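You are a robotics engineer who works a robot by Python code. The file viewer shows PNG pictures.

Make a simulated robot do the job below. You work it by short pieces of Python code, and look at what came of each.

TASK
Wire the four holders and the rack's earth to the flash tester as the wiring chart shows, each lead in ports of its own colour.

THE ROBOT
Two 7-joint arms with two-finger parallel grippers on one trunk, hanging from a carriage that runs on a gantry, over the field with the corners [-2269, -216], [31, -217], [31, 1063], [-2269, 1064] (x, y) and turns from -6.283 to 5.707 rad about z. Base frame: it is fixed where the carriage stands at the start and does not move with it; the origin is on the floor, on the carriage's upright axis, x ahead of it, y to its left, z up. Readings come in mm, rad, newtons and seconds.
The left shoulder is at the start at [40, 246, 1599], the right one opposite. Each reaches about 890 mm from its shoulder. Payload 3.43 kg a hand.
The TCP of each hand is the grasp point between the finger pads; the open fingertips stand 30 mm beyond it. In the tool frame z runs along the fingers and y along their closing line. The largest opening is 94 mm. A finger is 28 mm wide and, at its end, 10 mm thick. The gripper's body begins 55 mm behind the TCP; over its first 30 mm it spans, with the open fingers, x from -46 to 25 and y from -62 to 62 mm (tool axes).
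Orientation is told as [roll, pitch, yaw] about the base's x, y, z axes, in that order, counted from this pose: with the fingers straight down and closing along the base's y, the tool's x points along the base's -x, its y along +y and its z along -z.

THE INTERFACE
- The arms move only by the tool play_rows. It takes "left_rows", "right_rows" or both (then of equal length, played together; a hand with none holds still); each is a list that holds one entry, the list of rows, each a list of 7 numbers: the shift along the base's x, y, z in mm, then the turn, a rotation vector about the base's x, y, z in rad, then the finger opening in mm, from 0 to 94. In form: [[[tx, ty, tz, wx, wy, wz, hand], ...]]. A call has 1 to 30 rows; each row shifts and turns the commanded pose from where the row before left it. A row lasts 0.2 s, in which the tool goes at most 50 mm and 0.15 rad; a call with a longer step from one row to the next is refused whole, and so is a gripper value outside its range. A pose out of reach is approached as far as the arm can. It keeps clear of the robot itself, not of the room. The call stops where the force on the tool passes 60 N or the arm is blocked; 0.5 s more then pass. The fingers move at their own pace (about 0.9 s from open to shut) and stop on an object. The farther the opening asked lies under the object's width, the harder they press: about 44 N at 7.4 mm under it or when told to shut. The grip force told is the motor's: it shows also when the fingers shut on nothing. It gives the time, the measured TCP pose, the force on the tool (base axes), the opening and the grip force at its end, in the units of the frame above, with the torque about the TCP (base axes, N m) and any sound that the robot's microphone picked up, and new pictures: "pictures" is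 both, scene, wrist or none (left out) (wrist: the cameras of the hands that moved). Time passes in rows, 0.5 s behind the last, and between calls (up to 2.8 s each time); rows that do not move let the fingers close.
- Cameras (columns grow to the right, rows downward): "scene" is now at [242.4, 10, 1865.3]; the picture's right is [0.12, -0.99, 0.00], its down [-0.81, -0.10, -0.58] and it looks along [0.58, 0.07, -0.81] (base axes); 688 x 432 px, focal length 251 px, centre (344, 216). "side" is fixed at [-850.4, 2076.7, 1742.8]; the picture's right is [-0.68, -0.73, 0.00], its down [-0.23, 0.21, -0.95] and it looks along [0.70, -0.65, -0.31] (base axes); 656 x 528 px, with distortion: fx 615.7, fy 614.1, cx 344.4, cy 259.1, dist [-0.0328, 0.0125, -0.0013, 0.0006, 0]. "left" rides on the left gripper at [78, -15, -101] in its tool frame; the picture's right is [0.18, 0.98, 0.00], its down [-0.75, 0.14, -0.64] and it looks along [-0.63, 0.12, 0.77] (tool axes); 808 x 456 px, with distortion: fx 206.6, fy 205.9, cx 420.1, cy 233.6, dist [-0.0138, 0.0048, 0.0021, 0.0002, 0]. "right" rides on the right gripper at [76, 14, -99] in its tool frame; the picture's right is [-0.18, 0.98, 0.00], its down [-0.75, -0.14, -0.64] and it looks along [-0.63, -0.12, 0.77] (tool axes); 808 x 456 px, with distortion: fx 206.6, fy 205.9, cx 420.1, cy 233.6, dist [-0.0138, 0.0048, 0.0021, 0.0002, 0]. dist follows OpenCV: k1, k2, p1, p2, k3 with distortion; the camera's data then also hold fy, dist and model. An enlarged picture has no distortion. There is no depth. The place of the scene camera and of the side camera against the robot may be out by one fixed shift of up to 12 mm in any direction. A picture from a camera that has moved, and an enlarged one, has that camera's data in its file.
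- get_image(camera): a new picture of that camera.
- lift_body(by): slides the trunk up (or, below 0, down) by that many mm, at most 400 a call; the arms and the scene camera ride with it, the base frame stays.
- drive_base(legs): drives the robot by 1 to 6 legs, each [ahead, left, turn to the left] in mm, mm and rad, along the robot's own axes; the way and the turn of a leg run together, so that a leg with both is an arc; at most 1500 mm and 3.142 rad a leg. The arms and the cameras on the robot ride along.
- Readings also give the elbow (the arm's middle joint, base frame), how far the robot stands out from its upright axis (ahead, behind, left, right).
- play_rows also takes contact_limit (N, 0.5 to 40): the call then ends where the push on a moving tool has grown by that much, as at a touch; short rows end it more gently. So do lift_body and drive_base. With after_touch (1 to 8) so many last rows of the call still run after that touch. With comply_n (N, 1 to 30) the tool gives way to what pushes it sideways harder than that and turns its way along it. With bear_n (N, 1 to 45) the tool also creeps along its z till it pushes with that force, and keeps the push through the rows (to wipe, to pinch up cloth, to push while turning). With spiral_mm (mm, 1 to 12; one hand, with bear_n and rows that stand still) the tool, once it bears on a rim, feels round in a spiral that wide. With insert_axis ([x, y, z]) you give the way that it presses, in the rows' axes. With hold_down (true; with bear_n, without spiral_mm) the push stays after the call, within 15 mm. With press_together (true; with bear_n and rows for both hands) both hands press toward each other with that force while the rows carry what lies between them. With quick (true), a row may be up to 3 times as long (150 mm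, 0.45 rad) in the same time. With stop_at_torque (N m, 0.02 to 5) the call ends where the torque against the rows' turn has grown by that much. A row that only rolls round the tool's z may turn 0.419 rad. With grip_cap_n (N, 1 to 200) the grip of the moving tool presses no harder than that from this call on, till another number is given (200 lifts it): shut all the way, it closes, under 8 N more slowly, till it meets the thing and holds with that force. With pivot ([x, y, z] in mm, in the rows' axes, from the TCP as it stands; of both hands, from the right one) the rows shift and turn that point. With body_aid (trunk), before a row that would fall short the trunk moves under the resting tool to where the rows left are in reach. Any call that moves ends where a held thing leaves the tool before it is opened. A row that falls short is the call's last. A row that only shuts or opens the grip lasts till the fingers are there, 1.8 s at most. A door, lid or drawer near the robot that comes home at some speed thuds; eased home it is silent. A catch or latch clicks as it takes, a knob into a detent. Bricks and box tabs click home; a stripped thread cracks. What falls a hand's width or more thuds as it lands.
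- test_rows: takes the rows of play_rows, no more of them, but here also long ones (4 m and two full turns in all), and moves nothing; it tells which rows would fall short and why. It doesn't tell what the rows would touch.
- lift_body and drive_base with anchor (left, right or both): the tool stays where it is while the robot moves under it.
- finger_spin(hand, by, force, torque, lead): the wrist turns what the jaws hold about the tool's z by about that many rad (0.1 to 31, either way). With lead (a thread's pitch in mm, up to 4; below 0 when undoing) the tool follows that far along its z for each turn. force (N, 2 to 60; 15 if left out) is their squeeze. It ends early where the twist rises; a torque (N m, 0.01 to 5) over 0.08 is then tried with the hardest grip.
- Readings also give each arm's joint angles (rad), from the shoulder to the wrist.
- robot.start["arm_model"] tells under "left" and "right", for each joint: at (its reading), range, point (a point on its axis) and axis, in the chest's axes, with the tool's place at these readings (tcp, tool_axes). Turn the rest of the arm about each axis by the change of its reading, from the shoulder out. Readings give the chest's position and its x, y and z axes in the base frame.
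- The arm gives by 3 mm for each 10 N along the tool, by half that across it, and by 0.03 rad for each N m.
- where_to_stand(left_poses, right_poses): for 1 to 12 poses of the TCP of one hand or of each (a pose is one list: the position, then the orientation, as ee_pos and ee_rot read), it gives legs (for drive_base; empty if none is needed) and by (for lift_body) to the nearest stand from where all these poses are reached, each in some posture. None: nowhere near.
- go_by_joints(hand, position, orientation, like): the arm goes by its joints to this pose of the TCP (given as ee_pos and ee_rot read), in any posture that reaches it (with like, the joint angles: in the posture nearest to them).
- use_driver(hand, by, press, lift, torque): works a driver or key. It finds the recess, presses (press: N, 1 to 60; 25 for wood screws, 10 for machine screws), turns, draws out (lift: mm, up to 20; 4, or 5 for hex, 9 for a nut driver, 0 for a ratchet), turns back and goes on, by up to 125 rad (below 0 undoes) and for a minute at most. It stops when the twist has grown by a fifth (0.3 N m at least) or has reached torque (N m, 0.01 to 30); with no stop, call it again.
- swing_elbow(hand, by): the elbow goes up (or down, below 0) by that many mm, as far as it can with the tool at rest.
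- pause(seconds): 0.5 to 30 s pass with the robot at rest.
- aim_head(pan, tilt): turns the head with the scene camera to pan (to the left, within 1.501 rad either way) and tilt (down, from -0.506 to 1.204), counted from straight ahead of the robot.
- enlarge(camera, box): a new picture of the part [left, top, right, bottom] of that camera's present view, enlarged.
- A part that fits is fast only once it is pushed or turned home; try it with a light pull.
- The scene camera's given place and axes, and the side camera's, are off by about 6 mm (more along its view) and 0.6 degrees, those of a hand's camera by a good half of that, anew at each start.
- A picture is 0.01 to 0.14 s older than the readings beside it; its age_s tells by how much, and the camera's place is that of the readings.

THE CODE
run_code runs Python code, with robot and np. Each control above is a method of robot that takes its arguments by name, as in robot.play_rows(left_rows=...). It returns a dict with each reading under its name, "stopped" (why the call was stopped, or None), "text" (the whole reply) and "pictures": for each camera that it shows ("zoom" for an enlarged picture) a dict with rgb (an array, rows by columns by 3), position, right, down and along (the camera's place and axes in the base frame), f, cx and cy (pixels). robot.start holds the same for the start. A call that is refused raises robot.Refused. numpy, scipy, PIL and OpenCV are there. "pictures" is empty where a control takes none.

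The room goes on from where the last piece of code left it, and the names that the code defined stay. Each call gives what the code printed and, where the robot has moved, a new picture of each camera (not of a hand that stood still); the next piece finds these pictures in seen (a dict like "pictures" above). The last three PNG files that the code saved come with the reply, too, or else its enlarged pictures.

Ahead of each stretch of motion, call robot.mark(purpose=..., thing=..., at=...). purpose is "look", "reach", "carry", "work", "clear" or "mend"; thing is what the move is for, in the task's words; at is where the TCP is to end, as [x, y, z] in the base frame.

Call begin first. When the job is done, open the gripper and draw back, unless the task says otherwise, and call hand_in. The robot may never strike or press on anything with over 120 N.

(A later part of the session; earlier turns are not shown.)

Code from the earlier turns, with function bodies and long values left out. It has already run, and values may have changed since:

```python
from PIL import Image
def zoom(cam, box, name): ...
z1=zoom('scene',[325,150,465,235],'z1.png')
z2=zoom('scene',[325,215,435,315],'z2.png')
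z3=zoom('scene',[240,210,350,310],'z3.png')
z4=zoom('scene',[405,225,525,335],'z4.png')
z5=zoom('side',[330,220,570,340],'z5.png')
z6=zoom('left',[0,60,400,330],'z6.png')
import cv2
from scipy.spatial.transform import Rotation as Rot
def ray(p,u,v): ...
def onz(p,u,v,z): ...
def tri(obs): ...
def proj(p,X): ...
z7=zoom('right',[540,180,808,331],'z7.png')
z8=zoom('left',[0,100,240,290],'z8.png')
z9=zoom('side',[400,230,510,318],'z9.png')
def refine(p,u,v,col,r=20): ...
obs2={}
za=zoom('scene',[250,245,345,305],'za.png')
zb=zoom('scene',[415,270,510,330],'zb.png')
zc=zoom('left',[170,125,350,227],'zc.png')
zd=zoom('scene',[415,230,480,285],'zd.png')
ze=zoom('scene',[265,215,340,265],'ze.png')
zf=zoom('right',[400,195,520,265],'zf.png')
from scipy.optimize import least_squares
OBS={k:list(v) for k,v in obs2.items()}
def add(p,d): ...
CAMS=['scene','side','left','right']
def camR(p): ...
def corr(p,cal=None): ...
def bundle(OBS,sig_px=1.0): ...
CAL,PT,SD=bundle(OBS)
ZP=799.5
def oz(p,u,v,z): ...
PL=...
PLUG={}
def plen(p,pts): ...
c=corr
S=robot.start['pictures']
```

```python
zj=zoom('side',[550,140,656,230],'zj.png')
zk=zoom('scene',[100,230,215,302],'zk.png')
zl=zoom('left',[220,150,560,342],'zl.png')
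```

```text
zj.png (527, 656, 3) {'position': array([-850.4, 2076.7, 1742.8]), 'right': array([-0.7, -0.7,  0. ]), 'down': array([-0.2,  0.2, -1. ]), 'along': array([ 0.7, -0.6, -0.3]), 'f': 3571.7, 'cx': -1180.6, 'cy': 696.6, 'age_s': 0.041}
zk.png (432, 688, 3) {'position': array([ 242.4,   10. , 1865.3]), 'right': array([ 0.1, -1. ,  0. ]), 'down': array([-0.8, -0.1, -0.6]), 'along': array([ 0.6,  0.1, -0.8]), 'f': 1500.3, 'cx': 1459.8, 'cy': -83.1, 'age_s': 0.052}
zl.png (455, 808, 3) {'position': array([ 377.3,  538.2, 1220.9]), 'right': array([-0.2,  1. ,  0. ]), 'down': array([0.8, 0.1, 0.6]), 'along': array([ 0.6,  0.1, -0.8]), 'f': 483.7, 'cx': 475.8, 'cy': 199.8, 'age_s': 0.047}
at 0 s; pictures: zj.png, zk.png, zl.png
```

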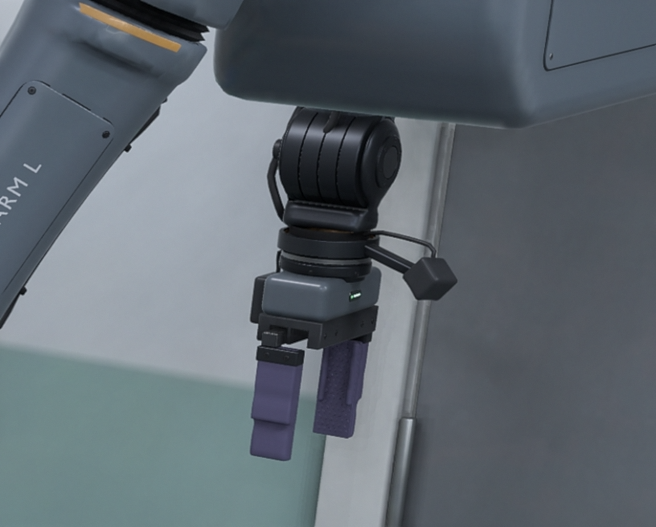

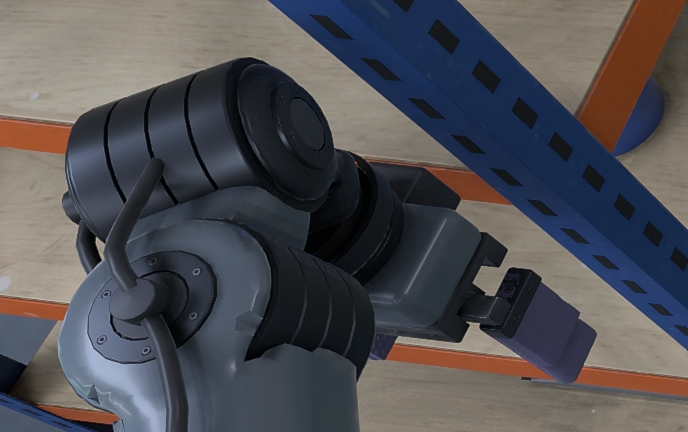

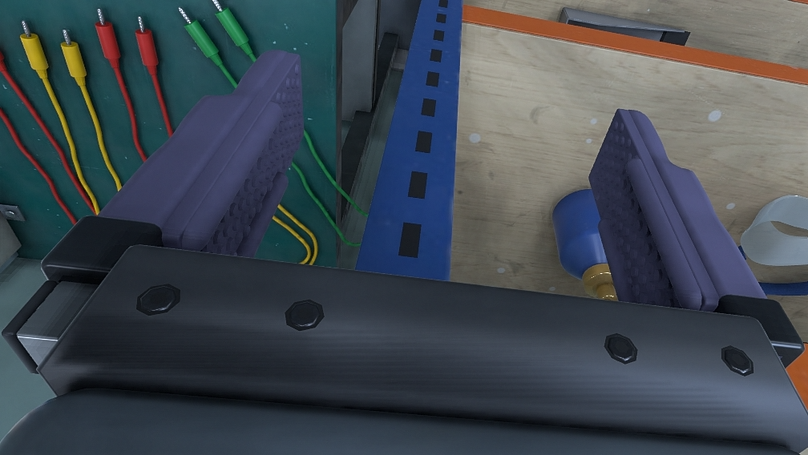

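```python
AM=robot.start['arm_model']
def rv(a,t):
    K=np.array([[0,-a[2],a[1]],[a[2],0,-a[0]],[-a[1],a[0],0]]); return np.eye(3)+np.sin(t)*K+(1-np.cos(t))*K@K
MOD={h:dict(q0=np.array(AM[h]['at']),lim=np.array(AM[h]['range']),p=np.array(AM[h]['point']),a=np.array(AM[h]['axis'])/np.linalg.norm(AM[h]['axis'],axis=1)[:,None],t=np.array(AM[h]['tcp']),R=np.array(AM[h]['tool_axes']).T) for h in AM}
def fk(h,q):
    m=MOD[h]; R=np.eye(3); t=np.zeros(3); P=[];A=[]
    for i in range(7):
        P.append(R@m['p'][i]+t); A.append(R@m['a'][i])
        Ri=rv(m['a'][i],q[i]-m['q0'][i]); t=t+R@(m['p'][i]-Ri@m['p'][i]); R=R@Ri
    return R@m['t']+t,R@m['R'],np.array(P),np.array(A)
def logR(R):
    return cv2.Rodrigues(R)[0].ravel()
def ik(h,pos,R,q,iters=60,marg=0.03):
    lim=MOD[h]['lim']; q=np.array(q,float)
    for it in range(iters):
        t,Rc,P,A=fk(h,q)
        e=np.r_[pos-t,200*logR(R@Rc.T)]
        if np.linalg.norm(e)<0.3: break
        J=np.r_[np.cross(A,t-P).T,200*A.T]
        free=np.ones(7)
        for _ in range(2):
            Jf=J*free
            dq=Jf.T@np.linalg.solve(Jf@Jf.T+25*np.eye(6),e)
            hit=((q+dq<lim[:,0]+marg)&(q<lim[:,0]+marg+1e-6))|((q+dq>lim[:,1]-marg)&(q>lim[:,1]-marg-1e-6))
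            if not hit.any(): break
            free[hit]=0
        dq*=min(1,0.4/(np.abs(dq).max()+1e-9))
        q=np.clip(q+dq,lim[:,0]+marg,lim[:,1]-marg)
    return q,np.linalg.norm(e)
R0=np.diag([-1.,1,-1])
def Rz(t): return rv([0,0,1],t)
def Ry(t): return rv([0,1,0],t)
def Rx(t): return rv([1,0,0],t)
def toolR(rot): return Rot.from_euler('xyz',rot).as_matrix()@R0
def eulr(R): return Rot.from_matrix(R@R0).as_euler('xyz')
def tochest(st,pos,R):
    Rc=Rz(st[3]); return Rc.T@(pos-np.array(st[:3])),Rc.T@R
def grasp_pose(k,a,s=37,flip=False,roll=0):
    tip,d=PLUG[k]; yaw=np.arctan2(d[1],d[0])
    R=Rz(yaw)@Rx(roll)@Ry(a)@R0
    C=tip+d*s+np.array([0,0,-5.])
    pos=C+14*R[:,0]-30*R[:,2]
    if flip: R=R@Rz(np.pi)
    return pos,R
def ins_pose(port,a,yaw=0,s=37,flip=False,up=0):
    R=Rz(yaw)@Ry(a-np.pi/2)@R0
    C=PT[port]+np.array([0,0,s-14+up])+Rz(yaw)@np.array([5.,0,0])
    pos=C+14*R[:,0]-30*R[:,2]
    if flip: R=R@Rz(np.pi)
    return pos,R
for h in MOD:
    m=MOD[h]; print(h,np.linalg.norm(np.diff(m['p'],axis=0),axis=1))
rng=np.random.default_rng(0)
def feas(h,st,pos,R,n=5):
    p,Rr=tochest(st,pos,R); lim=MOD[h]['lim']; best=(None,1e9)
    for i in range(n):
        q0=np.array([0.6,0.5,0.,1.0,0,0,0]) if i==0 else rng.uniform(lim[:,0]*0.6,lim[:,1]*0.6)
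        q,e=ik(h,p,Rr,q0,40)
        if e<best[1]: best=(q,e)
        if e<1: break
    return best
import time;t0=time.time()
for z in (1100,1200,1300):
  for hd in (0,-0.5,-1.0):
    st=(31,0,z,hd)
    for a in (20,30,45):
        out=[]
        for k in ('G1','Y1b','R1a','R2b'): out.append(round(feas('left',st,*grasp_pose(k,np.radians(a)))[1]))
        for k in ('Ay','Cy','1r','3r','Tg','Eg'): out.append(round(feas('left',st,*ins_pose(k,np.radians(a)))[1]))
        print(st,a,out)
print(time.time()-t0)
```

```text
left [ 73.  101.6 239.2 284.7  78.1  55. ]
right [ 73.  101.6 239.2 284.7  78.2  55. ]
(31, 0, 1100, 0) 20 [0, 12, 0, 15, 0, 0, 0, 20, 135, 0]
(31, 0, 1100, 0) 30 [14, 46, 31, 12, 0, 0, 0, 35, 89, 0]
(31, 0, 1100, 0) 45 [28, 88, 70, 47, 0, 0, 0, 78, 196, 0]
(31, 0, 1100, -0.5) 20 [0, 0, 162, 0, 0, 0, 0, 0, 0, 0]
(31, 0, 1100, -0.5) 30 [0, 29, 0, 0, 0, 0, 0, 0, 0, 0]
(31, 0, 1100, -0.5) 45 [43, 66, 15, 29, 0, 0, 0, 0, 0, 0]
(31, 0, 1100, -1.0) 20 [0, 0, 143, 0, 29, 0, 0, 0, 0, 0]
(31, 0, 1100, -1.0) 30 [0, 0, 0, 17, 46, 0, 0, 0, 0, 4]
(31, 0, 1100, -1.0) 45 [0, 0, 0, 0, 57, 0, 0, 0, 0, 16]
(31, 0, 1200, 0) 20 [0, 32, 0, 5, 0, 0, 0, 54, 172, 1]
(31, 0, 1200, 0) 30 [13, 63, 0, 2, 0, 0, 0, 66, 133, 0]
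(31, 0, 1200, 0) 45 [32, 96, 22, 45, 0, 0, 0, 105, 181, 0]
(31, 0, 1200, -0.5) 20 [0, 0, 0, 14, 0, 0, 0, 0, 0, 0]
(31, 0, 1200, -0.5) 30 [0, 0, 0, 0, 0, 0, 0, 0, 0, 0]
(31, 0, 1200, -0.5) 45 [3, 25, 36, 40, 0, 0, 0, 0, 0, 0]
(31, 0, 1200, -1.0) 20 [0, 67, 30, 96, 0, 0, 0, 0, 0, 0]
(31, 0, 1200, -1.0) 30 [0, 0, 0, 0, 0, 0, 0, 0, 0, 0]
(31, 0, 1200, -1.0) 45 [0, 0, 29, 0, 0, 0, 0, 0, 0, 0]
(31, 0, 1300, 0) 20 [0, 64, 0, 1, 0, 0, 13, 78, 208, 50]
(31, 0, 1300, 0) 30 [0, 101, 6, 38, 0, 0, 8, 79, 125, 41]
(31, 0, 1300, 0) 45 [34, 132, 50, 80, 0, 0, 23, 104, 204, 31]
(31, 0, 1300, -0.5) 20 [0, 0, 0, 0, 0, 0, 0, 0, 0, 0]
(31, 0, 1300, -0.5) 30 [0, 11, 44, 0, 0, 0, 0, 0, 0, 0]
(31, 0, 1300, -0.5) 45 [0, 75, 3, 0, 0, 0, 0, 0, 0, 0]
(31, 0, 1300, -1.0) 20 [0, 0, 0, 0, 0, 0, 0, 0, 0, 0]
(31, 0, 1300, -1.0) 30 [0, 0, 0, 0, 0, 0, 0, 0, 0, 0]
(31, 0, 1300, -1.0) 45 [0, 33, 81, 7, 0, 0, 0, 0, 0, 0]
10.925798177719116
at 0 s; pictures: none, as the robot has not moved
```

```python
def bfk(h,Q):
    m=MOD[h]; n=len(Q); R=np.tile(np.eye(3),(n,1,1)); t=np.zeros((n,3)); P=[];A=[]
    for i in range(7):
        P.append(R@m['p'][i]+t); A.append(R@m['a'][i]); a=m['a'][i]
        K=np.array([[0,-a[2],a[1]],[a[2],0,-a[0]],[-a[1],a[0],0]]); th=(Q[:,i]-m['q0'][i])[:,None,None]
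        Ri=np.eye(3)+np.sin(th)*K+(1-np.cos(th))*(K@K)
        t=t+np.einsum('nij,nj->ni',R,m['p'][i]-Ri@m['p'][i]); R=R@Ri
    return R@m['t']+t,R@m['R'],np.stack(P,1),np.stack(A,1)
def bik(h,pos,R,Q,iters=50,marg=0.05):
    lim=MOD[h]['lim']; lo=lim[:,0]+marg; hi=lim[:,1]-marg; Q=np.clip(Q,lo,hi)
    for it in range(iters):
        t,Rc,P,A=bfk(h,Q)
        e=np.c_[pos-t,200*Rot.from_matrix(R@Rc.transpose(0,2,1)).as_rotvec()]
        J=np.concatenate([np.cross(A,t[:,None]-P),200*A],2).transpose(0,2,1)
        free=np.ones_like(Q)
        for _ in range(2):
            Jf=J*free[:,None]
            dq=np.einsum('nij,ni->nj',Jf,np.linalg.solve(Jf@Jf.transpose(0,2,1)+50*np.eye(6),e[...,None])[...,0])
            free[((dq<0)&(Q<lo+1e-6))|((dq>0)&(Q>hi-1e-6))]=0
        dq*=np.minimum(1,0.4/(np.abs(dq).max(1)+1e-9))[:,None]
        Q=np.clip(Q+dq,lo,hi)
    return Q,np.linalg.norm(e,axis=1)
def margins(h,st,poses,n=24):
    lim=MOD[h]['lim']; pp=[tochest(st,*p) for p in poses]
    pos=np.repeat([p[0] for p in pp],n,0); R=np.repeat([p[1] for p in pp],n,0)
    Q=rng.uniform(lim[:,0]*0.8,lim[:,1]*0.8,(len(pos),7))
    Q,e=bik(h,pos,R,Q,45,0.02)
    mg=np.minimum(Q-lim[:,0],lim[:,1]-Q).min(1); mg[e>1]=-e[e>1]/100
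    mg=mg.reshape(-1,n); i=mg.argmax(1)
    return mg.max(1),Q.reshape(-1,n,7)[np.arange(len(i)),i]
np.set_printoptions(precision=2,suppress=True,linewidth=200)
a=np.radians(30)
gl=['G1','Y1b','R1a','R2b']; gr=['Y3a','R3b','Y4b','R4b']; pp=['Ay','Dy','Eg','1r','4r']
t0=time.time()
print(gl,pp,gr)
for z in (1200,1300,1400):
  for hd in (0.7,1.1,1.5):
    for y in (200,-100):
        st=(31,y,z,hd)
        g=gl if y>0 else gr
        m,Q=margins('right',st,[grasp_pose(k,a,42,True) for k in g]+[ins_pose(k,a,0,42,True) for k in pp])
        print(st,m)
print(time.time()-t0)
```

```text
['G1', 'Y1b', 'R1a', 'R2b'] ['Ay', 'Dy', 'Eg', '1r', '4r'] ['Y3a', 'R3b', 'Y4b', 'R4b']
(31, 200, 1200, 0.7) [0.05 0.09 0.08 0.19 0.14 0.36 0.46 0.78 0.74]
(31, -100, 1200, 0.7) [0.25 0.05 0.38 0.37 0.22 0.19 0.19 0.86 0.82]
(31, 200, 1200, 1.1) [0.15 0.04 0.2  0.5  0.11 0.22 0.28 0.65 0.59]
(31, -100, 1200, 1.1) [0.62 0.75 0.52 0.45 0.15 0.05 0.1  0.8  0.6 ]
(31, 200, 1200, 1.5) [0.62 0.54 0.59 0.59 0.07 0.08 0.14 0.55 0.45]
(31, -100, 1200, 1.5) [0.05 0.14 0.03 0.12 0.1  0.08 0.05 0.55 0.62]
(31, 200, 1300, 0.7) [ 0.08 -0.33  0.29  0.14  0.32  0.38  0.41  0.96  0.95]
(31, -100, 1300, 0.7) [0.35 0.05 0.23 0.3  0.35 0.12 0.32 0.96 0.99]
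(31, 200, 1300, 1.1) [0.13 0.16 0.42 0.19 0.18 0.16 0.22 0.75 0.66]
(31, -100, 1300, 1.1) [0.86 0.6  0.86 0.58 0.25 0.27 0.21 0.93 0.79]
(31, 200, 1300, 1.5) [0.36 0.21 0.84 0.83 0.15 0.18 0.34 0.5  0.65]
(31, -100, 1300, 1.5) [ 0.4   0.28  0.07 -0.04  0.26  0.24  0.25  0.78  0.73]
(31, 200, 1400, 0.7) [-0.1  -0.85  0.37  0.19  0.21  0.42  0.43  1.23  0.99]
(31, -100, 1400, 0.7) [ 0.44 -0.32  0.39  0.38  0.55  0.26  0.48  0.77  1.19]
(31, 200, 1400, 1.1) [ 0.2  -0.23  0.46  0.38  0.27  0.26  0.34  1.04  0.78]
(31, -100, 1400, 1.1) [ 0.97 -0.07  0.94  0.24  0.36  0.38  0.26  1.05  1.07]
(31, 200, 1400, 1.5) [0.52 0.46 0.96 0.98 0.35 0.37 0.37 0.78 0.32]
(31, -100, 1400, 1.5) [ 0.43 -0.47  0.34 -0.63  0.35  0.36  0.28  1.04  0.9 ]
2.961059331893921
at 0 s; pictures: none, as the robot has not moved
```

```python
def interp(p0,p1,n):
    w=logR(p1[1]@p0[1].T)
    return [(p0[0]+(p1[0]-p0[0])*t,Rot.from_rotvec(w*t).as_matrix()@p0[1]) for t in np.linspace(0,1,n+1)[1:]]
def btrack(h,ST,paths,Q,sub=4):
    # ST: n stands; paths: list of poses; Q n x 7
    lim=MOD[h]['lim']; mid=lim.mean(1); hw=(lim[:,1]-lim[:,0])/2
    Rc=np.array([Rz(s[3]) for s in ST]); o=np.array(ST)[:,:3]; out=[];errs=[]
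    for pos,R in paths:
        p=np.einsum('nji,nj->ni',Rc,pos-o); Rr=Rc.transpose(0,2,1)@R
        for it in range(sub):
            t,Rk,P,A=bfk(h,Q)
            J=np.concatenate([np.cross(A,t[:,None]-P),200*A],2).transpose(0,2,1)
            N=np.linalg.svd(J)[2][:,-1]
            g=-( -1/(Q-lim[:,0]+0.05)**2+1/(lim[:,1]-Q+0.05)**2)
            s=np.clip(0.02*(g*N).sum(1),-0.05,0.05)
            Q,e=bik(h,p,Rr,Q+N*s[:,None],3,0.02)
        out.append(Q);errs.append(e)
    return np.array(out),np.array(errs)
def up(p,dz): return (p[0]+[0,0,dz],p[1])
def cyc(k,port,a,yaw=0,roll=0):
    g=grasp_pose(k,a,42,True,roll); i=ins_pose(port,a,yaw,42,True)
    return g,i
def evalst(ST,jobs,a):
    res=[]
    Q=np.tile([0.8,1.4,-1.2,1.2,0,0,-1.0],(len(ST),1)); path=[];cur=None;idx=[]
    for k,port in jobs:
        g,i=cyc(k,port,a)
        if cur is None: path+=[up(g,80)]*10
        else: path+=interp(cur,up(g,80),8)
        path+=interp(up(g,80),g,2); idx.append(len(path)-1)
        path+=interp(g,up(g,100),2)+interp(up(g,100),up(i,60),8)+interp(up(i,60),i,2); idx.append(len(path)-1)
        cur=up(i,80); path+=interp(i,cur,2)
    Qs,E=btrack('right',ST,path,Q,2)
    lim=MOD['right']['lim']; mg=np.minimum(Qs-lim[:,0],lim[:,1]-Qs).min(2); mg[E>2]=-E[E>2]/100
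    return mg,Qs,idx
t0=time.time()
STL=[(x,y,z,hd) for x in (31,-30) for y in (100,200,300,400) for z in (1250,1350,1450) for hd in (0.9,1.2,1.5)]
mg,Qs,idx=evalst(STL,[('R2b','Br'),('R1a','3r'),('Y1b','Ay'),('Y1a','2y'),('G2','Eg')],a)
o=np.argsort(-mg[10:].min(0))
for j in o[:10]: print(STL[j],round(mg[10:,j].min(),2),mg[idx,j])
print(Qs[idx,o[0]])
STR=[(x,y,z,hd) for x in (31,-30) for y in (-216,-100,0,100) for z in (1250,1350,1450) for hd in (0.6,0.9,1.2,1.5)]
mg,Qs,idx=evalst(STR,[('R3b','Cr'),('R4b','2r'),('Y3a','Dy'),('Y4b','4y')],a)
o=np.argsort(-mg[10:].min(0))
for j in o[:10]: print(STR[j],round(mg[10:,j].min(),2),mg[idx,j])
print(Qs[idx,o[0]])
print(time.time()-t0)
```

```text
(31, 300, 1450, 1.2) -0.34 [ 0.7   0.32  0.39  0.22 -0.17  0.15 -0.13  0.25  0.29 -0.07]
(-30, 100, 1250, 1.5) -0.82 [ 0.79 -0.12  0.5   0.07 -0.79 -0.28 -0.77  0.51 -0.03 -0.28]
(31, 200, 1250, 1.2) -0.84 [ 0.55 -0.39  0.19  0.29 -0.54 -0.51 -0.84  0.52 -0.07 -0.5 ]
(31, 400, 1250, 0.9) -0.85 [ 0.23  0.02  0.13  0.21 -0.79 -0.29 -0.85  0.61 -0.02 -0.09]
(31, 300, 1250, 0.9) -1.0 [ 0.11  0.09 -0.03  0.71 -1.   -0.3  -0.07  0.19  0.23 -0.16]
(-30, 300, 1250, 1.2) -1.15 [ 0.59 -1.15  0.37  0.04 -0.48 -0.34 -0.87  0.28  0.05 -0.82]
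(-30, 300, 1350, 1.5) -1.2 [ 0.41  0.4   1.   -1.2  -1.1   0.08 -1.12  0.39  0.37 -0.13]
(31, 300, 1250, 1.2) -1.2 [ 0.74 -0.8   0.63  0.05 -0.07 -0.57 -0.17  0.12  0.18 -1.2 ]
(-30, 200, 1350, 1.5) -1.28 [ 0.57  0.29  0.8   0.31 -1.12 -0.04 -1.24  0.48 -0.65  0.39]
(31, 400, 1250, 1.2) -1.29 [ 0.75 -0.9   0.69  0.05  0.12 -1.05  0.1   0.04  0.61 -1.28]
[[ 0.27  1.17 -1.63  0.73 -0.65  0.84 -0.83]
 [-0.41  0.99 -1.79  1.05  1.15 -1.07 -0.66]
 [ 0.33  1.07 -1.15  0.8  -1.07  0.49 -0.83]
 [-0.43  0.97 -1.85  0.25  0.51 -0.55  0.24]
 [ 0.82  0.88 -2.54  0.49 -0.01  1.14 -0.06]
 [ 0.04  0.93 -2.38  1.26  1.32 -1.41 -0.72]
 [ 0.85  0.84 -2.55  0.49 -0.02  1.15 -0.03]
 [ 0.08  1.25 -2.31  1.    0.63 -0.9  -0.  ]
 [ 0.65  0.94 -1.5   0.8  -1.17  0.35 -1.09]
 [-0.54  0.6  -2.35  0.34  0.02 -1.16  0.92]]
(-30, -216, 1350, 1.2) 0.05 [0.18 0.59 0.74 1.06 0.42 0.27 1.01 0.98]
(31, -216, 1450, 0.9) -0.22 [-0.22  0.57  0.57  0.63  0.35  0.39  0.49  1.02]
(31, -216, 1450, 1.5) -0.33 [-0.33  0.52 -0.19  1.02  0.73  0.42  0.47  0.95]
(31, -216, 1450, 1.2) -0.43 [-0.43  0.54  0.47  1.01  0.89  0.43  0.65  0.95]
(31, -100, 1450, 1.2) -0.46 [-0.44  0.45 -0.46  1.09  0.69  0.22  0.33  0.57]
(31, -216, 1250, 0.6) -0.46 [-0.38  0.07  0.15  0.58  0.28 -0.21  0.2   0.55]
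(-30, -100, 1350, 1.2) -0.53 [-0.35  0.33 -0.31 -0.53  0.88  0.17  0.75  0.89]
(-30, -216, 1250, 1.5) -0.55 [-0.55  0.03 -0.53  0.78  0.18  0.25  0.06  0.54]
(31, -216, 1350, 1.2) -0.67 [0.42 0.06 0.05 0.89 0.26 0.25 0.83 0.78]
(31, -100, 1350, 1.2) -0.67 [ 0.54 -0.11  0.27  0.92  0.91  0.21  0.04  0.46]
[[ 0.32  1.12 -2.04  0.22 -0.21  1.43 -0.48]
 [ 0.83  1.21 -1.79  1.74 -0.73 -1.42  0.06]
 [-0.26  1.37 -1.76  0.77  0.52  1.04  0.  ]
 [ 0.3   1.11 -0.69  1.16 -0.03 -0.95 -1.29]
 [-0.07  1.36 -0.84  0.87 -1.05  0.77 -0.71]
 [ 0.7   1.21 -1.76  1.83 -1.19 -1.53  0.6 ]
 [-0.14  1.55 -1.4   1.17 -0.26  0.88 -0.42]
 [-0.02  1.51 -0.88  1.54 -0.06 -0.96 -0.72]]
4.131557941436768
at 0 s; pictures: none, as the robot has not moved
```

```python
def btrack(h,ST,paths,Q,sub=2):
    lim=MOD[h]['lim']
    Rc=np.array([Rz(s[3]) for s in ST]); o=np.array(ST)[:,:3]; out=[];errs=[]
    for pos,R in paths:
        p=np.einsum('nji,nj->ni',Rc,pos-o); Rr=Rc.transpose(0,2,1)@R
        Q,e=bik(h,p,Rr,Q,3,0.02)
        for it in range(sub):
            t,Rk,P,A=bfk(h,Q)
            J=np.concatenate([np.cross(A,t[:,None]-P),200*A],2).transpose(0,2,1)
            N=np.linalg.svd(J)[2][:,-1]
            g=(1/(Q-lim[:,0]+0.2)**2-1/(lim[:,1]-Q+0.2)**2)
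            s=np.clip(0.03*(g*N).sum(1),-0.06,0.06)
            Q,e=bik(h,p,Rr,Q+N*s[:,None],3,0.02)
        out.append(Q);errs.append(e)
    return np.array(out),np.array(errs)
def evalst(ST,jobs,a,h='right',flip=True,q0=[0.3,1.2,-1.6,1.0,-0.5,0.8,-0.8],yaw=0):
    Q=np.tile(q0,(len(ST),1)); path=[];cur=None;idx=[]
    for k,port in jobs:
        g=grasp_pose(k,a,42,flip); i=ins_pose(port,a,yaw,42,flip)
        if cur is None: path+=[up(g,80)]*10
        else: path+=interp(cur,up(g,80),20)
        path+=interp(up(g,80),g,4); idx.append(len(path)-1)
        path+=interp(g,up(g,100),4)+interp(up(g,100),up(i,60),20)+interp(up(i,60),i,4); idx.append(len(path)-1)
        cur=up(i,80); path+=interp(i,cur,4)
    Qs,E=btrack(h,ST,path,Q,1)
    lim=MOD[h]['lim']; mg=np.minimum(Qs-lim[:,0],lim[:,1]-Qs).min(2); mg[E>2]=-E[E>2]/100
    return mg,Qs,idx
t0=time.time()
JL=[('R2b','Br'),('R1a','3r'),('Y1b','Ay'),('Y1a','2y'),('G2','Eg')]
JR=[('R3b','Cr'),('R4b','2r'),('Y3a','Dy'),('Y4b','4y')]
STL=[(31,y,z,hd) for y in (100,200,300,400) for z in (1200,1300,1400) for hd in (1.0,1.25,1.5)]
mg,Qs,idx=evalst(STL,JL,a)
o=np.argsort(-mg[10:].min(0))
for j in o[:8]: print(STL[j],round(mg[10:,j].min(),2),mg[idx,j])
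print(Qs[idx,o[0]])
STR=[(31,y,z,hd) for y in (-216,-100,0) for z in (1200,1300,1400) for hd in (0.75,1.0,1.25,1.5)]
mg,Qs,idx=evalst(STR,JR,a)
o=np.argsort(-mg[10:].min(0))
for j in o[:8]: print(STR[j],round(mg[10:,j].min(),2),mg[idx,j])
print(Qs[idx,o[0]])
print(time.time()-t0)
```

```text
(31, 300, 1200, 1.0) -0.36 [ 0.43 -0.04  0.34  0.47 -0.15 -0.3  -0.18  0.42  0.1  -0.36]
(31, 400, 1400, 1.0) -0.4 [ 0.53  0.24  0.21 -0.4   0.03  0.17  0.05  0.2   0.21 -0.16]
(31, 300, 1400, 1.25) -0.44 [0.93 0.16 0.36 0.64 0.31 0.09 0.31 0.26 0.19 0.33]
(31, 400, 1200, 1.0) -0.69 [ 0.45 -0.1   0.56  0.24  0.06 -0.39  0.05  0.36  0.32 -0.41]
(31, 200, 1400, 1.5) -0.99 [0.96 0.1  0.85 0.6  0.3  0.04 0.3  0.33 0.29 0.29]
(31, 100, 1200, 1.5) -1.01 [ 0.56 -0.47  0.66  0.07  0.19 -0.69  0.1   0.26  0.25 -0.76]
(31, 100, 1300, 1.25) -1.05 [ 0.29 -0.27  0.24  0.29 -0.12 -0.44 -0.34  0.26  0.27 -1.05]
(31, 400, 1300, 1.25) -1.13 [ 0.79 -0.1   0.73  0.41 -0.2  -0.41 -0.17  0.29  0.28  0.14]
[[-0.37  1.86 -0.55  1.52 -1.04  0.71 -0.83]
 [ 1.29  2.55 -2.55  2.11  0.64 -0.36 -1.66]
 [-0.81  2.01 -0.02  1.66 -0.79  0.74 -0.23]
 [ 0.84  2.1  -2.07  1.48  0.43 -0.2  -0.91]
 [-1.13  2.43 -0.26  1.29 -0.06  1.15 -0.04]
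 [ 0.65  1.9  -2.55  2.27  1.45 -0.7  -1.64]
 [-1.13  2.48 -0.23  1.3  -0.07  1.14  0.  ]
 [ 0.59  2.14 -1.93  1.78  0.51 -0.44 -0.92]
 [-1.05  2.3   0.16  1.65 -0.8   0.75 -0.49]
 [ 1.19  2.55 -2.55  1.64  0.55  0.06 -1.32]]
(31, -216, 1400, 1.0) 0.28 [0.31 0.51 0.87 1.   0.31 0.4  0.71 0.94]
(31, -100, 1400, 1.0) -0.14 [-0.14  0.29  0.43  1.04  0.59  0.25  0.19  0.63]
(31, -216, 1300, 1.5) -0.26 [-0.26  0.1  -0.04  0.86 -0.04  0.28  0.5   0.61]
(31, -216, 1400, 1.25) -0.33 [0.53 0.46 0.72 0.96 1.06 0.36 0.4  0.91]
(31, -216, 1300, 0.75) -0.4 [ 0.05  0.02  0.11  0.95  0.26 -0.31  0.29  0.59]
(31, -100, 1300, 1.25) -0.53 [-0.09 -0.3   0.16  0.8   0.57 -0.44  0.18  0.62]
(31, -216, 1200, 1.0) -0.63 [ 0.37 -0.47  0.62  0.02  0.54 -0.48  0.43  0.59]
(31, 0, 1200, 1.0) -0.76 [ 0.18 -0.28 -0.1   0.65  0.69 -0.31  0.6   0.47]
[[ 0.73  0.97 -2.25  0.39 -0.7   1.17 -0.84]
 [ 0.84  0.86 -1.83  1.57 -0.74 -1.5   0.02]
 [ 0.14  1.36 -1.54  0.94 -0.6   0.81 -0.84]
 [ 0.76  0.88 -1.34  1.07 -0.03 -1.01 -1.12]
 [ 0.32  1.18 -1.02  0.91 -1.15  0.48 -0.73]
 [ 0.86  0.96 -2.09  1.77 -0.19 -1.61 -0.28]
 [ 0.26  1.39 -1.41  1.17 -0.76  0.61 -0.72]
 [ 0.45  1.21 -1.29  1.49  0.2  -1.07 -1.12]]
3.5479464530944824
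at 0 s; pictures: none, as the robot has not moved
```

```python
def pl(p): return [float(x) for x in np.r_[p[0],eulr(p[1])]]
for adeg in (30,40):
  for flip in (True,False):
    aa=np.radians(adeg)
    ps=[pl(grasp_pose(k,aa,42,flip)) for k in ('R2b','R1a','Y1b','G1')]+[pl(ins_pose(k,aa,0,42,flip)) for k in ('Ar','Cy','1r','3r')]
    r=robot.where_to_stand(right_poses=ps); print(adeg,flip,'R',r['text'][:300])
    r=robot.where_to_stand(left_poses=ps); print(adeg,flip,'L',r['text'][:300])
r=robot.test_rows(right_rows=[[[100,200,0,0,0,0,94],[0,0,0,0,0,3.0,94],[300,0,0,0,0.5,0,94]]]); print(r)
for h in MOD:
    t,R,P,A=fk(h,np.zeros(7)); print(h,t,R,P,A,sep='\n')
```

```text
30 True R legs: [[31.1, 300.0, 0.0], [0.0, 0.0, 1.047]]
by: -500.0
30 True L legs: [[31.1, 0.0, 0.0], [0.0, 0.0, -0.524]]
by: -500.0
30 False R legs: [[31.1, 300.0, 0.0], [0.0, 0.0, 1.047]]
by: -500.0
30 False L legs: [[31.1, 0.0, 0.0], [0.0, 0.0, -0.524]]
by: -500.0
40 True R legs: [[31.1, 300.0, 0.0], [0.0, 0.0, 1.047]]
by: -500.0
40 True L legs: [[31.1, 150.0, 0.0], [0.0, 0.0, -1.047]]
by: -500.0
40 False R legs: [[31.1, 300.0, 0.0], [0.0, 0.0, 1.047]]
by: -500.0
40 False L legs: [[31.1, 75.0, 0.0], [0.0, 0.0, -1.047]]
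by: -400.0
{'stopped': None, 'text': 'right hand would fall short: row 3 (row 3: joint 3 at its end (1 is at the shoulder); short by 129.0 mm and 0.227 rad; no clear posture reaches the last pose from here; with body_aid the robot looks for a place from which the rows are in reach)', 'right hand would fall short': 'row 3 (row 3: joint 3 at its end (1 is at the shoulder); short by 129.0 mm and 0.227 rad; no clear posture reaches the last pose from here; with body_aid the robot looks for a place from which the rows are in reach)', 'pictures': {}}
left
[  39.88  246.23 -889.96]
[[-1.  0. -0.]
 [ 0.  1.  0.]
 [ 0.  0. -1.]]
[[  40.    173.2     0.  ]
 [  40.    246.2     0.  ]
 [  39.97  246.21 -101.63]
 [  71.21  246.14 -338.8 ]
 [  39.9   246.17 -621.82]
 [  39.89  246.18 -699.96]
 [  39.94  246.22 -754.96]]
[[ 0. -1.  0.]
 [ 1.  0. -0.]
 [ 0. -0.  1.]
 [ 0. -1. -0.]
 [ 1. -0. -0.]
 [-0. -1. -0.]
 [ 0. -0.  1.]]
right
[  40.06 -246.25 -889.93]
[[-1. -0.  0.]
 [-0.  1.  0.]
 [-0.  0. -1.]]
[[  40.   -173.2     0.  ]
 [  40.   -246.2     0.  ]
 [  39.97 -246.17 -101.62]
 [  71.27 -246.2  -338.79]
 [  40.   -246.19 -621.75]
 [  40.04 -246.24 -699.93]
 [  40.04 -246.25 -754.93]]
[[ 0. -1.  0.]
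 [-1.  0.  0.]
 [-0.  0. -1.]
 [ 0. -1. -0.]
 [-1. -0.  0.]
 [ 0. -1. -0.]
 [ 0.  0. -1.]]
at 0 s; pictures: scene, side
```

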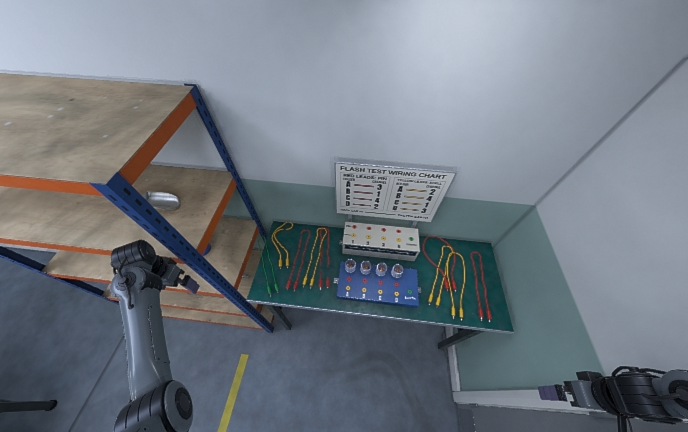

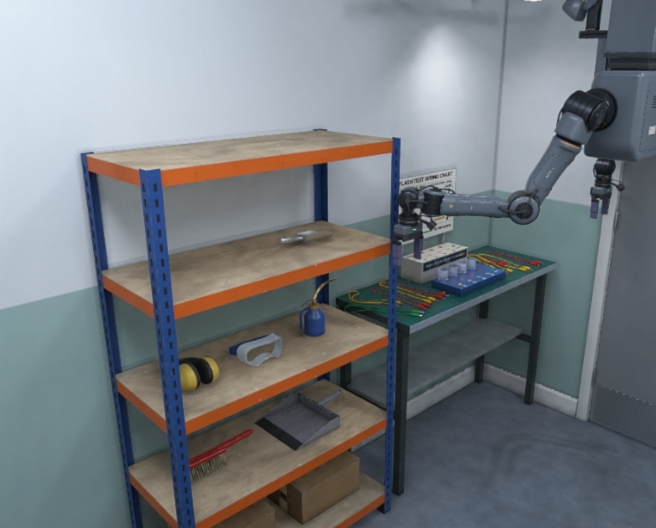

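```python
AX={'left':np.array([[0,-1,0],[1,0,0],[0,0,1],[0,-1,0],[1,0,0],[0,-1,0],[0,0,1]],float),'right':np.array([[0,-1,0],[-1,0,0],[0,0,-1],[0,-1,0],[-1,0,0],[0,-1,0],[0,0,-1]],float)}
LIM=MOD['left']['lim']
def brot(a,t):
    K=np.array([[0,-a[2],a[1]],[a[2],0,-a[0]],[-a[1],a[0],0]]); t=np.asarray(t)[...,None,None]
    return np.eye(3)+np.sin(t)*K+(1-np.cos(t))*(K@K)
G7=np.linspace(-3,3,81); G6=np.linspace(-2,2,61)
B7={h:brot(AX[h][6],-G7) for h in AX}; B6=brot(AX['left'][5],-G6)
def sols(h,st,pose):
    pos,R=tochest(st,*pose); sg=1 if h=='left' else -1; ax=AX[h]
    S=np.array([40,sg*246.2,0]); W=pos-190*R[:,2]
    R6=(R@R0)@B7[h]; w=np.einsum('nji,j->ni',R6,S-W)
    def F(v): return np.hypot(v[...,0]-31.25,np.hypot(v[...,1],v[...,2])-283)-340.2
    v=np.einsum('mji,nj->nmi',B6,w)-[0,0,78.15]; f=F(v)
    i,j=np.nonzero(f[:,:-1]*f[:,1:]<0)
    if not len(i): return np.zeros((0,7)),np.zeros((0,3)),np.zeros((0,3))
    q6=G6[j]+(G6[1]-G6[0])*f[i,j]/(f[i,j]-f[i,j+1]); q7=G7[i]
    R5=R6[i]@brot(ax[5],-q6); v=np.einsum('nji,j->ni',R5,S-W)-[0,0,78.15]
    q5=sg*np.arctan2(v[:,1],v[:,2])
    ux=v[:,0]-31.25; uz=np.hypot(v[:,1],v[:,2])-283
    q4=np.arctan2(ux,uz)-np.arctan2(-31.25,338.8)
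    R4=R5@brot(ax[4],-q5); R3=R4@brot(ax[3],-q4)
    e=Rot.from_matrix(R3).as_euler('YXZ')
    wr=lambda x:(x+np.pi)%(2*np.pi)-np.pi
    Qa=np.c_[-e[:,0],sg*e[:,1],sg*e[:,2],q4,q5,q6,q7]
    Qb=Qa.copy(); Qb[:,0]=wr(Qa[:,0]+np.pi); Qb[:,1]=wr(np.pi-Qa[:,1]); Qb[:,2]=wr(Qa[:,2]+np.pi)
    Q=np.r_[Qa,Qb]; E=S+R3@np.array([31.25,0,-338.8]); P5=W+R5@np.array([0,0,78.15]); E=np.r_[E,E]; P5=np.r_[P5,P5]
    ok=((Q>LIM[:,0])&(Q<LIM[:,1])).all(1); Rc=Rz(st[3]); o=np.array(st[:3])
    return Q[ok],E[ok]@Rc.T+o,P5[ok]@Rc.T+o
def marg(Q): return np.minimum(Q-LIM[:,0],LIM[:,1]-Q).min(1)
st=(31,200,1300,1.1)
for h,s in (('right',st),('left',(31,0,1200,-0.8))):
    ps=ins_pose('Ay',a,0,42,True); Q,E,P5=sols(h,s,ps); t,R,P,A=fk(h,Q[0]); print(len(Q),t-tochest(s,*ps)[0],logR(R@tochest(s,*ps)[1].T))
def widest(h,st,path,back=False):
    prev=None;hist=[]
    for ps in path:
        Q,E,P5=sols(h,st,ps)
        if not len(Q): return (-1,None) if back else -1
        m=marg(Q); m=np.minimum(m,(P5[:,2]-930)/150)
        if prev is not None:
            D=np.abs(Q[:,None]-prev[0][None]).max(2)
            M=np.where(D<0.4,prev[1][None]-0.002*D,-1); b=M.argmax(1); m=np.minimum(m,M.max(1))
        else: b=None
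        prev=(Q,m); hist.append((Q,b,E))
    if not back: return prev[1].max()
    j=prev[1].argmax(); out=[]
    for Q,b,E in hist[::-1]:
        out.append(np.r_[Q[j],E[j]]); j=b[j] if b is not None else 0
    return prev[1].max(),np.array(out[::-1])
def jobpath(k,port,a,flip,yaw):
    g=grasp_pose(k,a,42,flip); i=ins_pose(port,a,yaw,42,flip)
    return [g]+interp(g,up(g,100),2)+interp(up(g,100),up(i,60),14)+interp(up(i,60),i,2)
t0=time.time(); print(widest('right',st,jobpath('R1a','Ay',a,True,0)),time.time()-t0)
import os; print(os.cpu_count())
```

```text
7 [-0.14 -0.07  0.04] [-0.  0. -0.]
10 [ 0.03  0.05 -0.11] [-0.  0.  0.]
-1.0 0.03379368782043457
2
at 0 s; pictures: none, as the robot has not moved
```

```python
def scan(h,jobs,STs,a,flip,yaws=(0,),top=4):
    res=[]
    paths={(j,y):jobpath(*j,a,flip,y) for j in jobs for y in yaws}
    for st in STs:
        # quick end check
        if any(len(sols(h,st,paths[(j,yaws[0])][0])[0])==0 for j in jobs): continue
        r=[];yy=[]
        for j in jobs:
            w=[widest(h,st,paths[(j,y)]) for y in yaws]; r.append(max(w)); yy.append(yaws[int(np.argmax(w))])
            if max(w)<0: break
        if len(r)==len(jobs): res.append((min(r),st,r,yy))
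    res.sort(key=lambda x:-x[0])
    for m,st,r,yy in res[:top]: print(h,round(np.degrees(a)),flip,st,np.array(r),yy)
    return res
t0=time.time()
JL=[('Y1b','Ay'),('R2b','Br'),('R1a','3r'),('G1','Eg')]
for adeg,flip in ((30,True),(40,True),(40,False)):
    scan('left',JL,[(31,y,z,hd) for y in (-150,0,150,300) for z in (1100,1200,1300,1400) for hd in (-0.4,-0.7,-1.0,-1.3)],np.radians(adeg),flip)
    scan('right',JL,[(31,y,z,hd) for y in (100,250,400) for z in (1100,1200,1300,1400) for hd in (0.7,1.0,1.3,1.6)],np.radians(adeg),flip)
print(time.time()-t0)
```

```text
left 30 True (31, 150, 1400, -1.3) [0.27 0.37 0.65 0.12] [0, 0, 0, 0]
3.982314109802246
at 0 s; pictures: none, as the robot has not moved
```

```python
def sols(h,st,pose):
    pos,R=tochest(st,*pose); sg=1 if h=='left' else -1; ax=AX[h]
    S=np.array([40,sg*246.2,0]); W=pos-190*R[:,2]
    R6=(R@R0)@B7[h]; w=np.einsum('nji,j->ni',R6,S-W)
    def F(v): return np.hypot(v[...,0]-31.25,np.hypot(v[...,1],v[...,2])-283)-340.2
    v=np.einsum('mji,nj->nmi',B6,w)-[0,0,78.15]; f=F(v)
    i,j=np.nonzero(f[:,:-1]*f[:,1:]<0)
    if not len(i): return np.zeros((0,7)),np.zeros((0,3)),np.zeros((0,3))
    q6=G6[j]+(G6[1]-G6[0])*f[i,j]/(f[i,j]-f[i,j+1]); q7=G7[i]
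    i,j=np.nonzero(f[:-1]*f[1:]<0)
    q6=np.r_[q6,G6[j]]; q7=np.r_[q7,G7[i]+(G7[1]-G7[0])*f[i,j]/(f[i,j]-f[i+1,j])]
    R5=(R@R0)@brot(ax[6],-q7)@brot(ax[5],-q6); v=np.einsum('nji,j->ni',R5,S-W)-[0,0,78.15]
    q5=sg*np.arctan2(v[:,1],v[:,2])
    ux=v[:,0]-31.25; uz=np.hypot(v[:,1],v[:,2])-283
    q4=np.arctan2(ux,uz)-np.arctan2(-31.25,338.8)
    R4=R5@brot(ax[4],-q5); R3=R4@brot(ax[3],-q4)
    e=Rot.from_matrix(R3).as_euler('YXZ')
    wr=lambda x:(x+np.pi)%(2*np.pi)-np.pi
    Qa=np.c_[-e[:,0],sg*e[:,1],sg*e[:,2],q4,q5,q6,q7]
    Qb=Qa.copy(); Qb[:,0]=wr(Qa[:,0]+np.pi); Qb[:,1]=wr(np.pi-Qa[:,1]); Qb[:,2]=wr(Qa[:,2]+np.pi)
    Q=np.r_[Qa,Qb]; E=S+R3@np.array([31.25,0,-338.8]); P5=W+R5@np.array([0,0,78.15]); E=np.r_[E,E]; P5=np.r_[P5,P5]
    ok=((Q>LIM[:,0])&(Q<LIM[:,1])).all(1); Rc=Rz(st[3]); o=np.array(st[:3])
    return Q[ok],E[ok]@Rc.T+o,P5[ok]@Rc.T+o
import warnings; warnings.filterwarnings('ignore')
t0=time.time()
for adeg,flip in ((30,True),(40,True),(40,False)):
    scan('left',JL,[(31,y,z,hd) for y in (-150,0,150,300) for z in (1100,1200,1300,1400) for hd in (-0.4,-0.7,-1.0,-1.3)],np.radians(adeg),flip,(-0.6,0,0.6))
    scan('right',JL,[(31,y,z,hd) for y in (100,250,400) for z in (1100,1200,1300,1400) for hd in (0.7,1.0,1.3,1.6)],np.radians(adeg),flip,(-0.6,0,0.6))
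print(time.time()-t0)
```

```text
left 30 True (31, 150, 1400, -1.3) [0.32 0.37 0.65 0.4 ] [-0.6, 0, 0, -0.6]
left 30 True (31, 300, 1400, -1.3) [0.32 0.46 0.6  0.52] [-0.6, -0.6, -0.6, -0.6]
left 30 True (31, 150, 1200, -1.0) [0.   0.07 0.3  0.02] [-0.6, -0.6, -0.6, -0.6]
left 30 True (31, 300, 1300, -1.0) [ 0.14  0.32  0.19 -0.  ] [-0.6, -0.6, -0.6, -0.6]
right 30 True (31, 400, 1200, 1.3) [0.13 0.42 0.54 0.14] [-0.6, -0.6, -0.6, -0.6]
right 30 True (31, 400, 1200, 1.0) [0.1  0.33 0.37 0.25] [-0.6, -0.6, -0.6, -0.6]
right 30 True (31, 400, 1300, 1.3) [0.04 0.53 0.44 0.29] [-0.6, -0.6, -0.6, -0.6]
right 30 True (31, 400, 1400, 1.0) [0.04 0.04 0.22 0.2 ] [-0.6, 0, -0.6, -0.6]
left 40 True (31, 300, 1200, -1.3) [0.14 0.18 0.33 0.08] [-0.6, -0.6, 0, -0.6]
left 40 True (31, 300, 1100, -1.3) [0.03 0.3  0.4  0.01] [-0.6, -0.6, -0.6, -0.6]
left 40 True (31, 150, 1200, -1.0) [ 0.03  0.08  0.3  -1.  ] [-0.6, -0.6, -0.6, -0.6]
left 40 True (31, 300, 1100, -1.0) [ 0.16  0.11  0.21 -1.  ] [-0.6, -0.6, -0.6, -0.6]
right 40 True (31, 250, 1200, 1.6) [0.09 0.27 0.39 0.1 ] [-0.6, -0.6, -0.6, -0.6]
right 40 True (31, 400, 1100, 1.0) [0.02 0.28 0.43 0.28] [-0.6, -0.6, -0.6, -0.6]
right 40 True (31, 400, 1100, 1.3) [ 0.15  0.24  0.36 -1.  ] [-0.6, -0.6, -0.6, -0.6]
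right 40 True (31, 400, 1200, 1.3) [ 0.23  0.39  0.45 -1.  ] [-0.6, -0.6, -0.6, -0.6]
right 40 False (31, 250, 1200, 1.6) [ 0.08  0.06  0.3  -1.  ] [-0.6, -0.6, -0.6, -0.6]
right 40 False (31, 400, 1200, 1.3) [ 0.07  0.02  0.23 -1.  ] [-0.6, -0.6, -0.6, -0.6]
17.58184003829956
at 0 s; pictures: none, as the robot has not moved
```

```python
t0=time.time()
SL=[(31,y,z,hd) for y in (-200,0,200,400) for z in (1200,1300,1400,1500) for hd in (-0.5,-0.9,-1.3,-1.7)]
SR=[(31,y,z,hd) for y in (0,200,400,600) for z in (1200,1300,1400,1500) for hd in (0.5,0.9,1.3,1.7)]
for job in [('R1a','Ar'),('Y1b','Ay')]:
  print(job)
  for adeg,flip in ((30,True),(40,True),(40,False)):
    scan('left',[job],SL,np.radians(adeg),flip,(-0.6,0,0.6),3)
    scan('right',[job],SR,np.radians(adeg),flip,(-0.6,0,0.6),3)
print(time.time()-t0)
```

```text
('R1a', 'Ar')
left 30 True (31, 400, 1400, -1.7) [0.54] [-0.6]
left 30 True (31, 400, 1500, -1.3) [0.53] [-0.6]
left 30 True (31, 400, 1400, -1.3) [0.43] [-0.6]
right 30 True (31, 200, 1500, 1.3) [0.59] [-0.6]
right 30 True (31, 400, 1400, 1.3) [0.56] [-0.6]
right 30 True (31, 600, 1200, 0.9) [0.45] [-0.6]
left 40 True (31, 400, 1400, -1.7) [0.5] [-0.6]
left 40 True (31, 200, 1400, -1.3) [0.46] [-0.6]
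left 40 True (31, 400, 1400, -1.3) [0.43] [-0.6]
right 40 True (31, 400, 1400, 1.7) [0.44] [-0.6]
right 40 True (31, 400, 1300, 1.3) [0.43] [-0.6]
right 40 True (31, 600, 1200, 0.9) [0.32] [-0.6]
left 40 False (31, 200, 1400, -1.3) [0.37] [-0.6]
left 40 False (31, 400, 1200, -1.7) [0.3] [0.6]
left 40 False (31, 400, 1400, -1.3) [0.3] [-0.6]
right 40 False (31, 400, 1400, 1.7) [0.25] [-0.6]
right 40 False (31, 600, 1200, 0.9) [0.21] [-0.6]
right 40 False (31, 400, 1200, 0.9) [0.2] [-0.6]
('Y1b', 'Ay')
left 30 True (31, 400, 1400, -1.3) [0.48] [-0.6]
left 30 True (31, 400, 1400, -1.7) [0.28] [0.6]
left 30 True (31, 200, 1400, -1.3) [0.27] [0]
right 30 True (31, 400, 1400, 1.7) [0.34] [-0.6]
right 30 True (31, 600, 1200, 0.9) [0.27] [-0.6]
right 30 True (31, 200, 1400, 1.7) [0.16] [-0.6]
left 40 True (31, 400, 1200, -1.7) [0.18] [-0.6]
left 40 True (31, 400, 1200, -1.3) [0.06] [-0.6]
left 40 True (31, 0, 1200, -0.9) [-1] [-0.6]
right 40 True (31, 400, 1200, 1.3) [0.23] [-0.6]
right 40 True (31, 200, 1300, 1.7) [0.23] [-0.6]
right 40 True (31, 600, 1200, 1.3) [0.15] [-0.6]
left 40 False (31, 400, 1200, -1.7) [0.13] [0]
left 40 False (31, 400, 1200, -1.3) [0.07] [-0.6]
left 40 False (31, 0, 1200, -0.9) [-1] [-0.6]
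right 40 False (31, 200, 1300, 1.7) [0.22] [-0.6]
right 40 False (31, 400, 1200, 1.3) [0.07] [-0.6]
right 40 False (31, 200, 1200, 1.7) [0.04] [-0.6]
31.03555202484131
at 0 s; pictures: none, as the robot has not moved
```

```python
def envclear(P,r):
    d1=np.hypot(np.maximum(520-P[:,0],0),np.maximum(505-P[:,1],0))
    return np.minimum(np.minimum(d1,P[:,1]+655),905-P[:,0])-r
def widest(h,st,path,back=False,q0=None):
    prev=None if q0 is None else (np.array([q0]),np.array([9.]));hist=[]
    for ps in path:
        Q,E,P5=sols(h,st,ps)
        if not len(Q): return (-1,None) if back else -1
        m=marg(Q); m=np.minimum(m,(P5[:,2]-900)/100); m=np.minimum(m,envclear(E,65)/100); m=np.minimum(m,envclear(P5,50)/100+0.2)
        if prev is not None:
            D=np.abs(Q[:,None]-prev[0][None]).max(2)
            M=np.where(D<0.4,prev[1][None]-0.002*D,-1); b=M.argmax(1); m=np.minimum(m,M.max(1))
        else: b=None
        prev=(Q,m); hist.append((Q,b,E))
    if not back: return prev[1].max()
    j=prev[1].argmax(); out=[]
    for Q,b,E in hist[::-1]:
        out.append(np.r_[Q[j],E[j]]); j=b[j] if b is not None else 0
    return prev[1].max(),np.array(out[::-1])
t0=time.time()
J1=[('R1a','Ar'),('R1b','3r'),('R2b','1r'),('R2a','Br')]
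for adeg in (25,30):
    scan('right',J1,[(31,y,z,hd) for y in (150,250,350) for z in (1300,1400,1475) for hd in (0.8,1.05,1.3)],np.radians(adeg),True,(-0.6,-0.2),6)
J2=[('R3b','Dr'),('R4b','Cr'),('Y4b','By'),('Y3a','1y'),('Y3b','Cy'),('R3a','2r')]
for adeg in (25,30):
    scan('right',J2,[(31,y,z,hd) for y in (-216,-120) for z in (1300,1375,1450) for hd in (0.8,1.05,1.3)],np.radians(adeg),True,(-0.3,0.1,0.5),6)
print(time.time()-t0)
```

```text
right 25 True (31, 150, 1475, 1.05) [0.4  0.51 0.5  0.41] [-0.2, -0.6, -0.6, -0.6]
right 25 True (31, 250, 1475, 1.05) [0.46 0.46 0.43 0.33] [-0.6, -0.6, -0.6, -0.6]
right 25 True (31, 150, 1475, 1.3) [0.42 0.34 0.29 0.26] [-0.2, -0.6, -0.6, -0.2]
right 25 True (31, 350, 1475, 0.8) [0.46 0.24 0.31 0.37] [-0.6, -0.6, -0.6, -0.6]
right 25 True (31, 250, 1475, 0.8) [0.22 0.33 0.28 0.3 ] [-0.6, -0.6, -0.6, -0.6]
right 25 True (31, 250, 1400, 1.05) [0.28 0.2  0.37 0.18] [-0.6, -0.6, -0.6, -0.6]
right 30 True (31, 350, 1300, 1.3) [0.3  0.37 0.53 0.46] [-0.6, -0.6, -0.2, -0.6]
right 30 True (31, 250, 1475, 1.05) [0.51 0.41 0.46 0.26] [-0.6, -0.6, -0.6, -0.2]
right 30 True (31, 350, 1475, 1.05) [0.31 0.29 0.2  0.25] [-0.6, -0.6, -0.6, -0.2]
right 30 True (31, 150, 1475, 1.05) [0.18 0.3  0.37 0.36] [-0.2, -0.6, -0.6, -0.6]
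right 30 True (31, 350, 1300, 1.05) [0.18 0.23 0.22 0.31] [-0.6, -0.2, -0.2, -0.6]
right 30 True (31, 150, 1475, 1.3) [0.44 0.53 0.3  0.18] [-0.6, -0.2, -0.6, -0.6]
right 25 True (31, -216, 1450, 1.3) [0.17 0.2  0.14 0.51 0.38 0.56] [0.5, -0.3, -0.3, 0.1, 0.5, 0.5]
right 25 True (31, -216, 1450, 1.05) [0.27 0.12 0.37 0.65 0.32 0.42] [0.1, 0.5, 0.1, 0.5, 0.5, 0.1]
right 25 True (31, -216, 1375, 1.05) [0.29 0.37 0.27 0.16 0.08 0.25] [0.5, 0.5, 0.1, 0.5, 0.5, 0.5]
right 25 True (31, -120, 1375, 0.8) [0.11 0.44 0.23 0.31 0.06 0.2 ] [0.5, 0.5, 0.5, 0.1, 0.5, 0.1]
right 25 True (31, -216, 1375, 0.8) [0.21 0.08 0.04 0.38 0.33 0.22] [-0.3, -0.3, 0.5, 0.1, 0.1, 0.1]
right 25 True (31, -120, 1300, 0.8) [0.   0.28 0.2  0.14 0.1  0.13] [0.5, 0.5, 0.1, 0.5, 0.1, 0.5]
right 30 True (31, -120, 1375, 1.05) [0.31 0.25 0.31 0.66 0.24 0.16] [-0.3, -0.3, 0.5, 0.5, 0.5, 0.1]
right 30 True (31, -216, 1375, 1.05) [0.21 0.37 0.33 0.53 0.06 0.14] [-0.3, 0.5, 0.1, 0.5, 0.5, -0.3]
right 30 True (31, -216, 1375, 0.8) [0.   0.05 0.16 0.35 0.27 0.02] [0.1, 0.1, 0.5, 0.1, 0.1, 0.5]
24.066117525100708
at 0 s; pictures: none, as the robot has not moved
```

```python
from PIL import ImageDraw
def plotfam(cases,name):
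    W,H=260,130
    im=Image.new('RGB',(W*7,H*len(cases)),'white'); d=ImageDraw.Draw(im)
    for r,(h,st,path) in enumerate(cases):
        for k,ps in enumerate(path):
            Q,E,P5=sols(h,st,ps)
            for q,m in zip(Q,marg(Q) if len(Q) else []):
                col=(0,150,0) if m>0.4 else (230,160,0) if m>0.15 else (255,0,0)
                for j in range(7):
                    x=j*W+8+k/(len(path)-1)*(W-16); y=r*H+H-5-(q[j]-LIM[j,0])/(LIM[j,1]-LIM[j,0])*(H-10)
                    d.ellipse([x-1,y-1,x+1,y+1],fill=col)
        for j in range(7): d.rectangle([j*W+3,r*H+5,j*W+W-3,r*H+H-5],outline='black'); d.text((j*W+6,r*H+6),'q%d'%(j+1),fill='blue')
    im.save(name)
def jobpath(k,port,a,flip,yaw,n=30):
    g=grasp_pose(k,a,42,flip); i=ins_pose(port,a,yaw,42,flip)
    return [g]+interp(g,up(g,100),4)+interp(up(g,100),up(i,60),n)+interp(up(i,60),i,3)
a=np.radians(30)
cases=[('right',(31,250,1475,1.05),jobpath('R1a','Ar',a,True,-0.3)),('right',(31,250,1475,1.05),jobpath('R1b','3r',a,True,-0.3)),
('right',(31,250,1350,1.05),jobpath('R1a','Ar',a,True,-0.3)),('right',(31,250,1350,1.05),jobpath('R1b','3r',a,True,-0.3)),
('right',(31,-120,1375,1.05),jobpath('R4b','Cr',a,True,0.2)),('right',(31,-120,1375,1.05),jobpath('R3a','2r',a,True,0.2)),('right',(31,-120,1375,1.05),jobpath('Y3b','Cy',a,True,0.2))]
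plotfam(cases,'fam.png')
```

```text
at 0 s; pictures: fam.png
```

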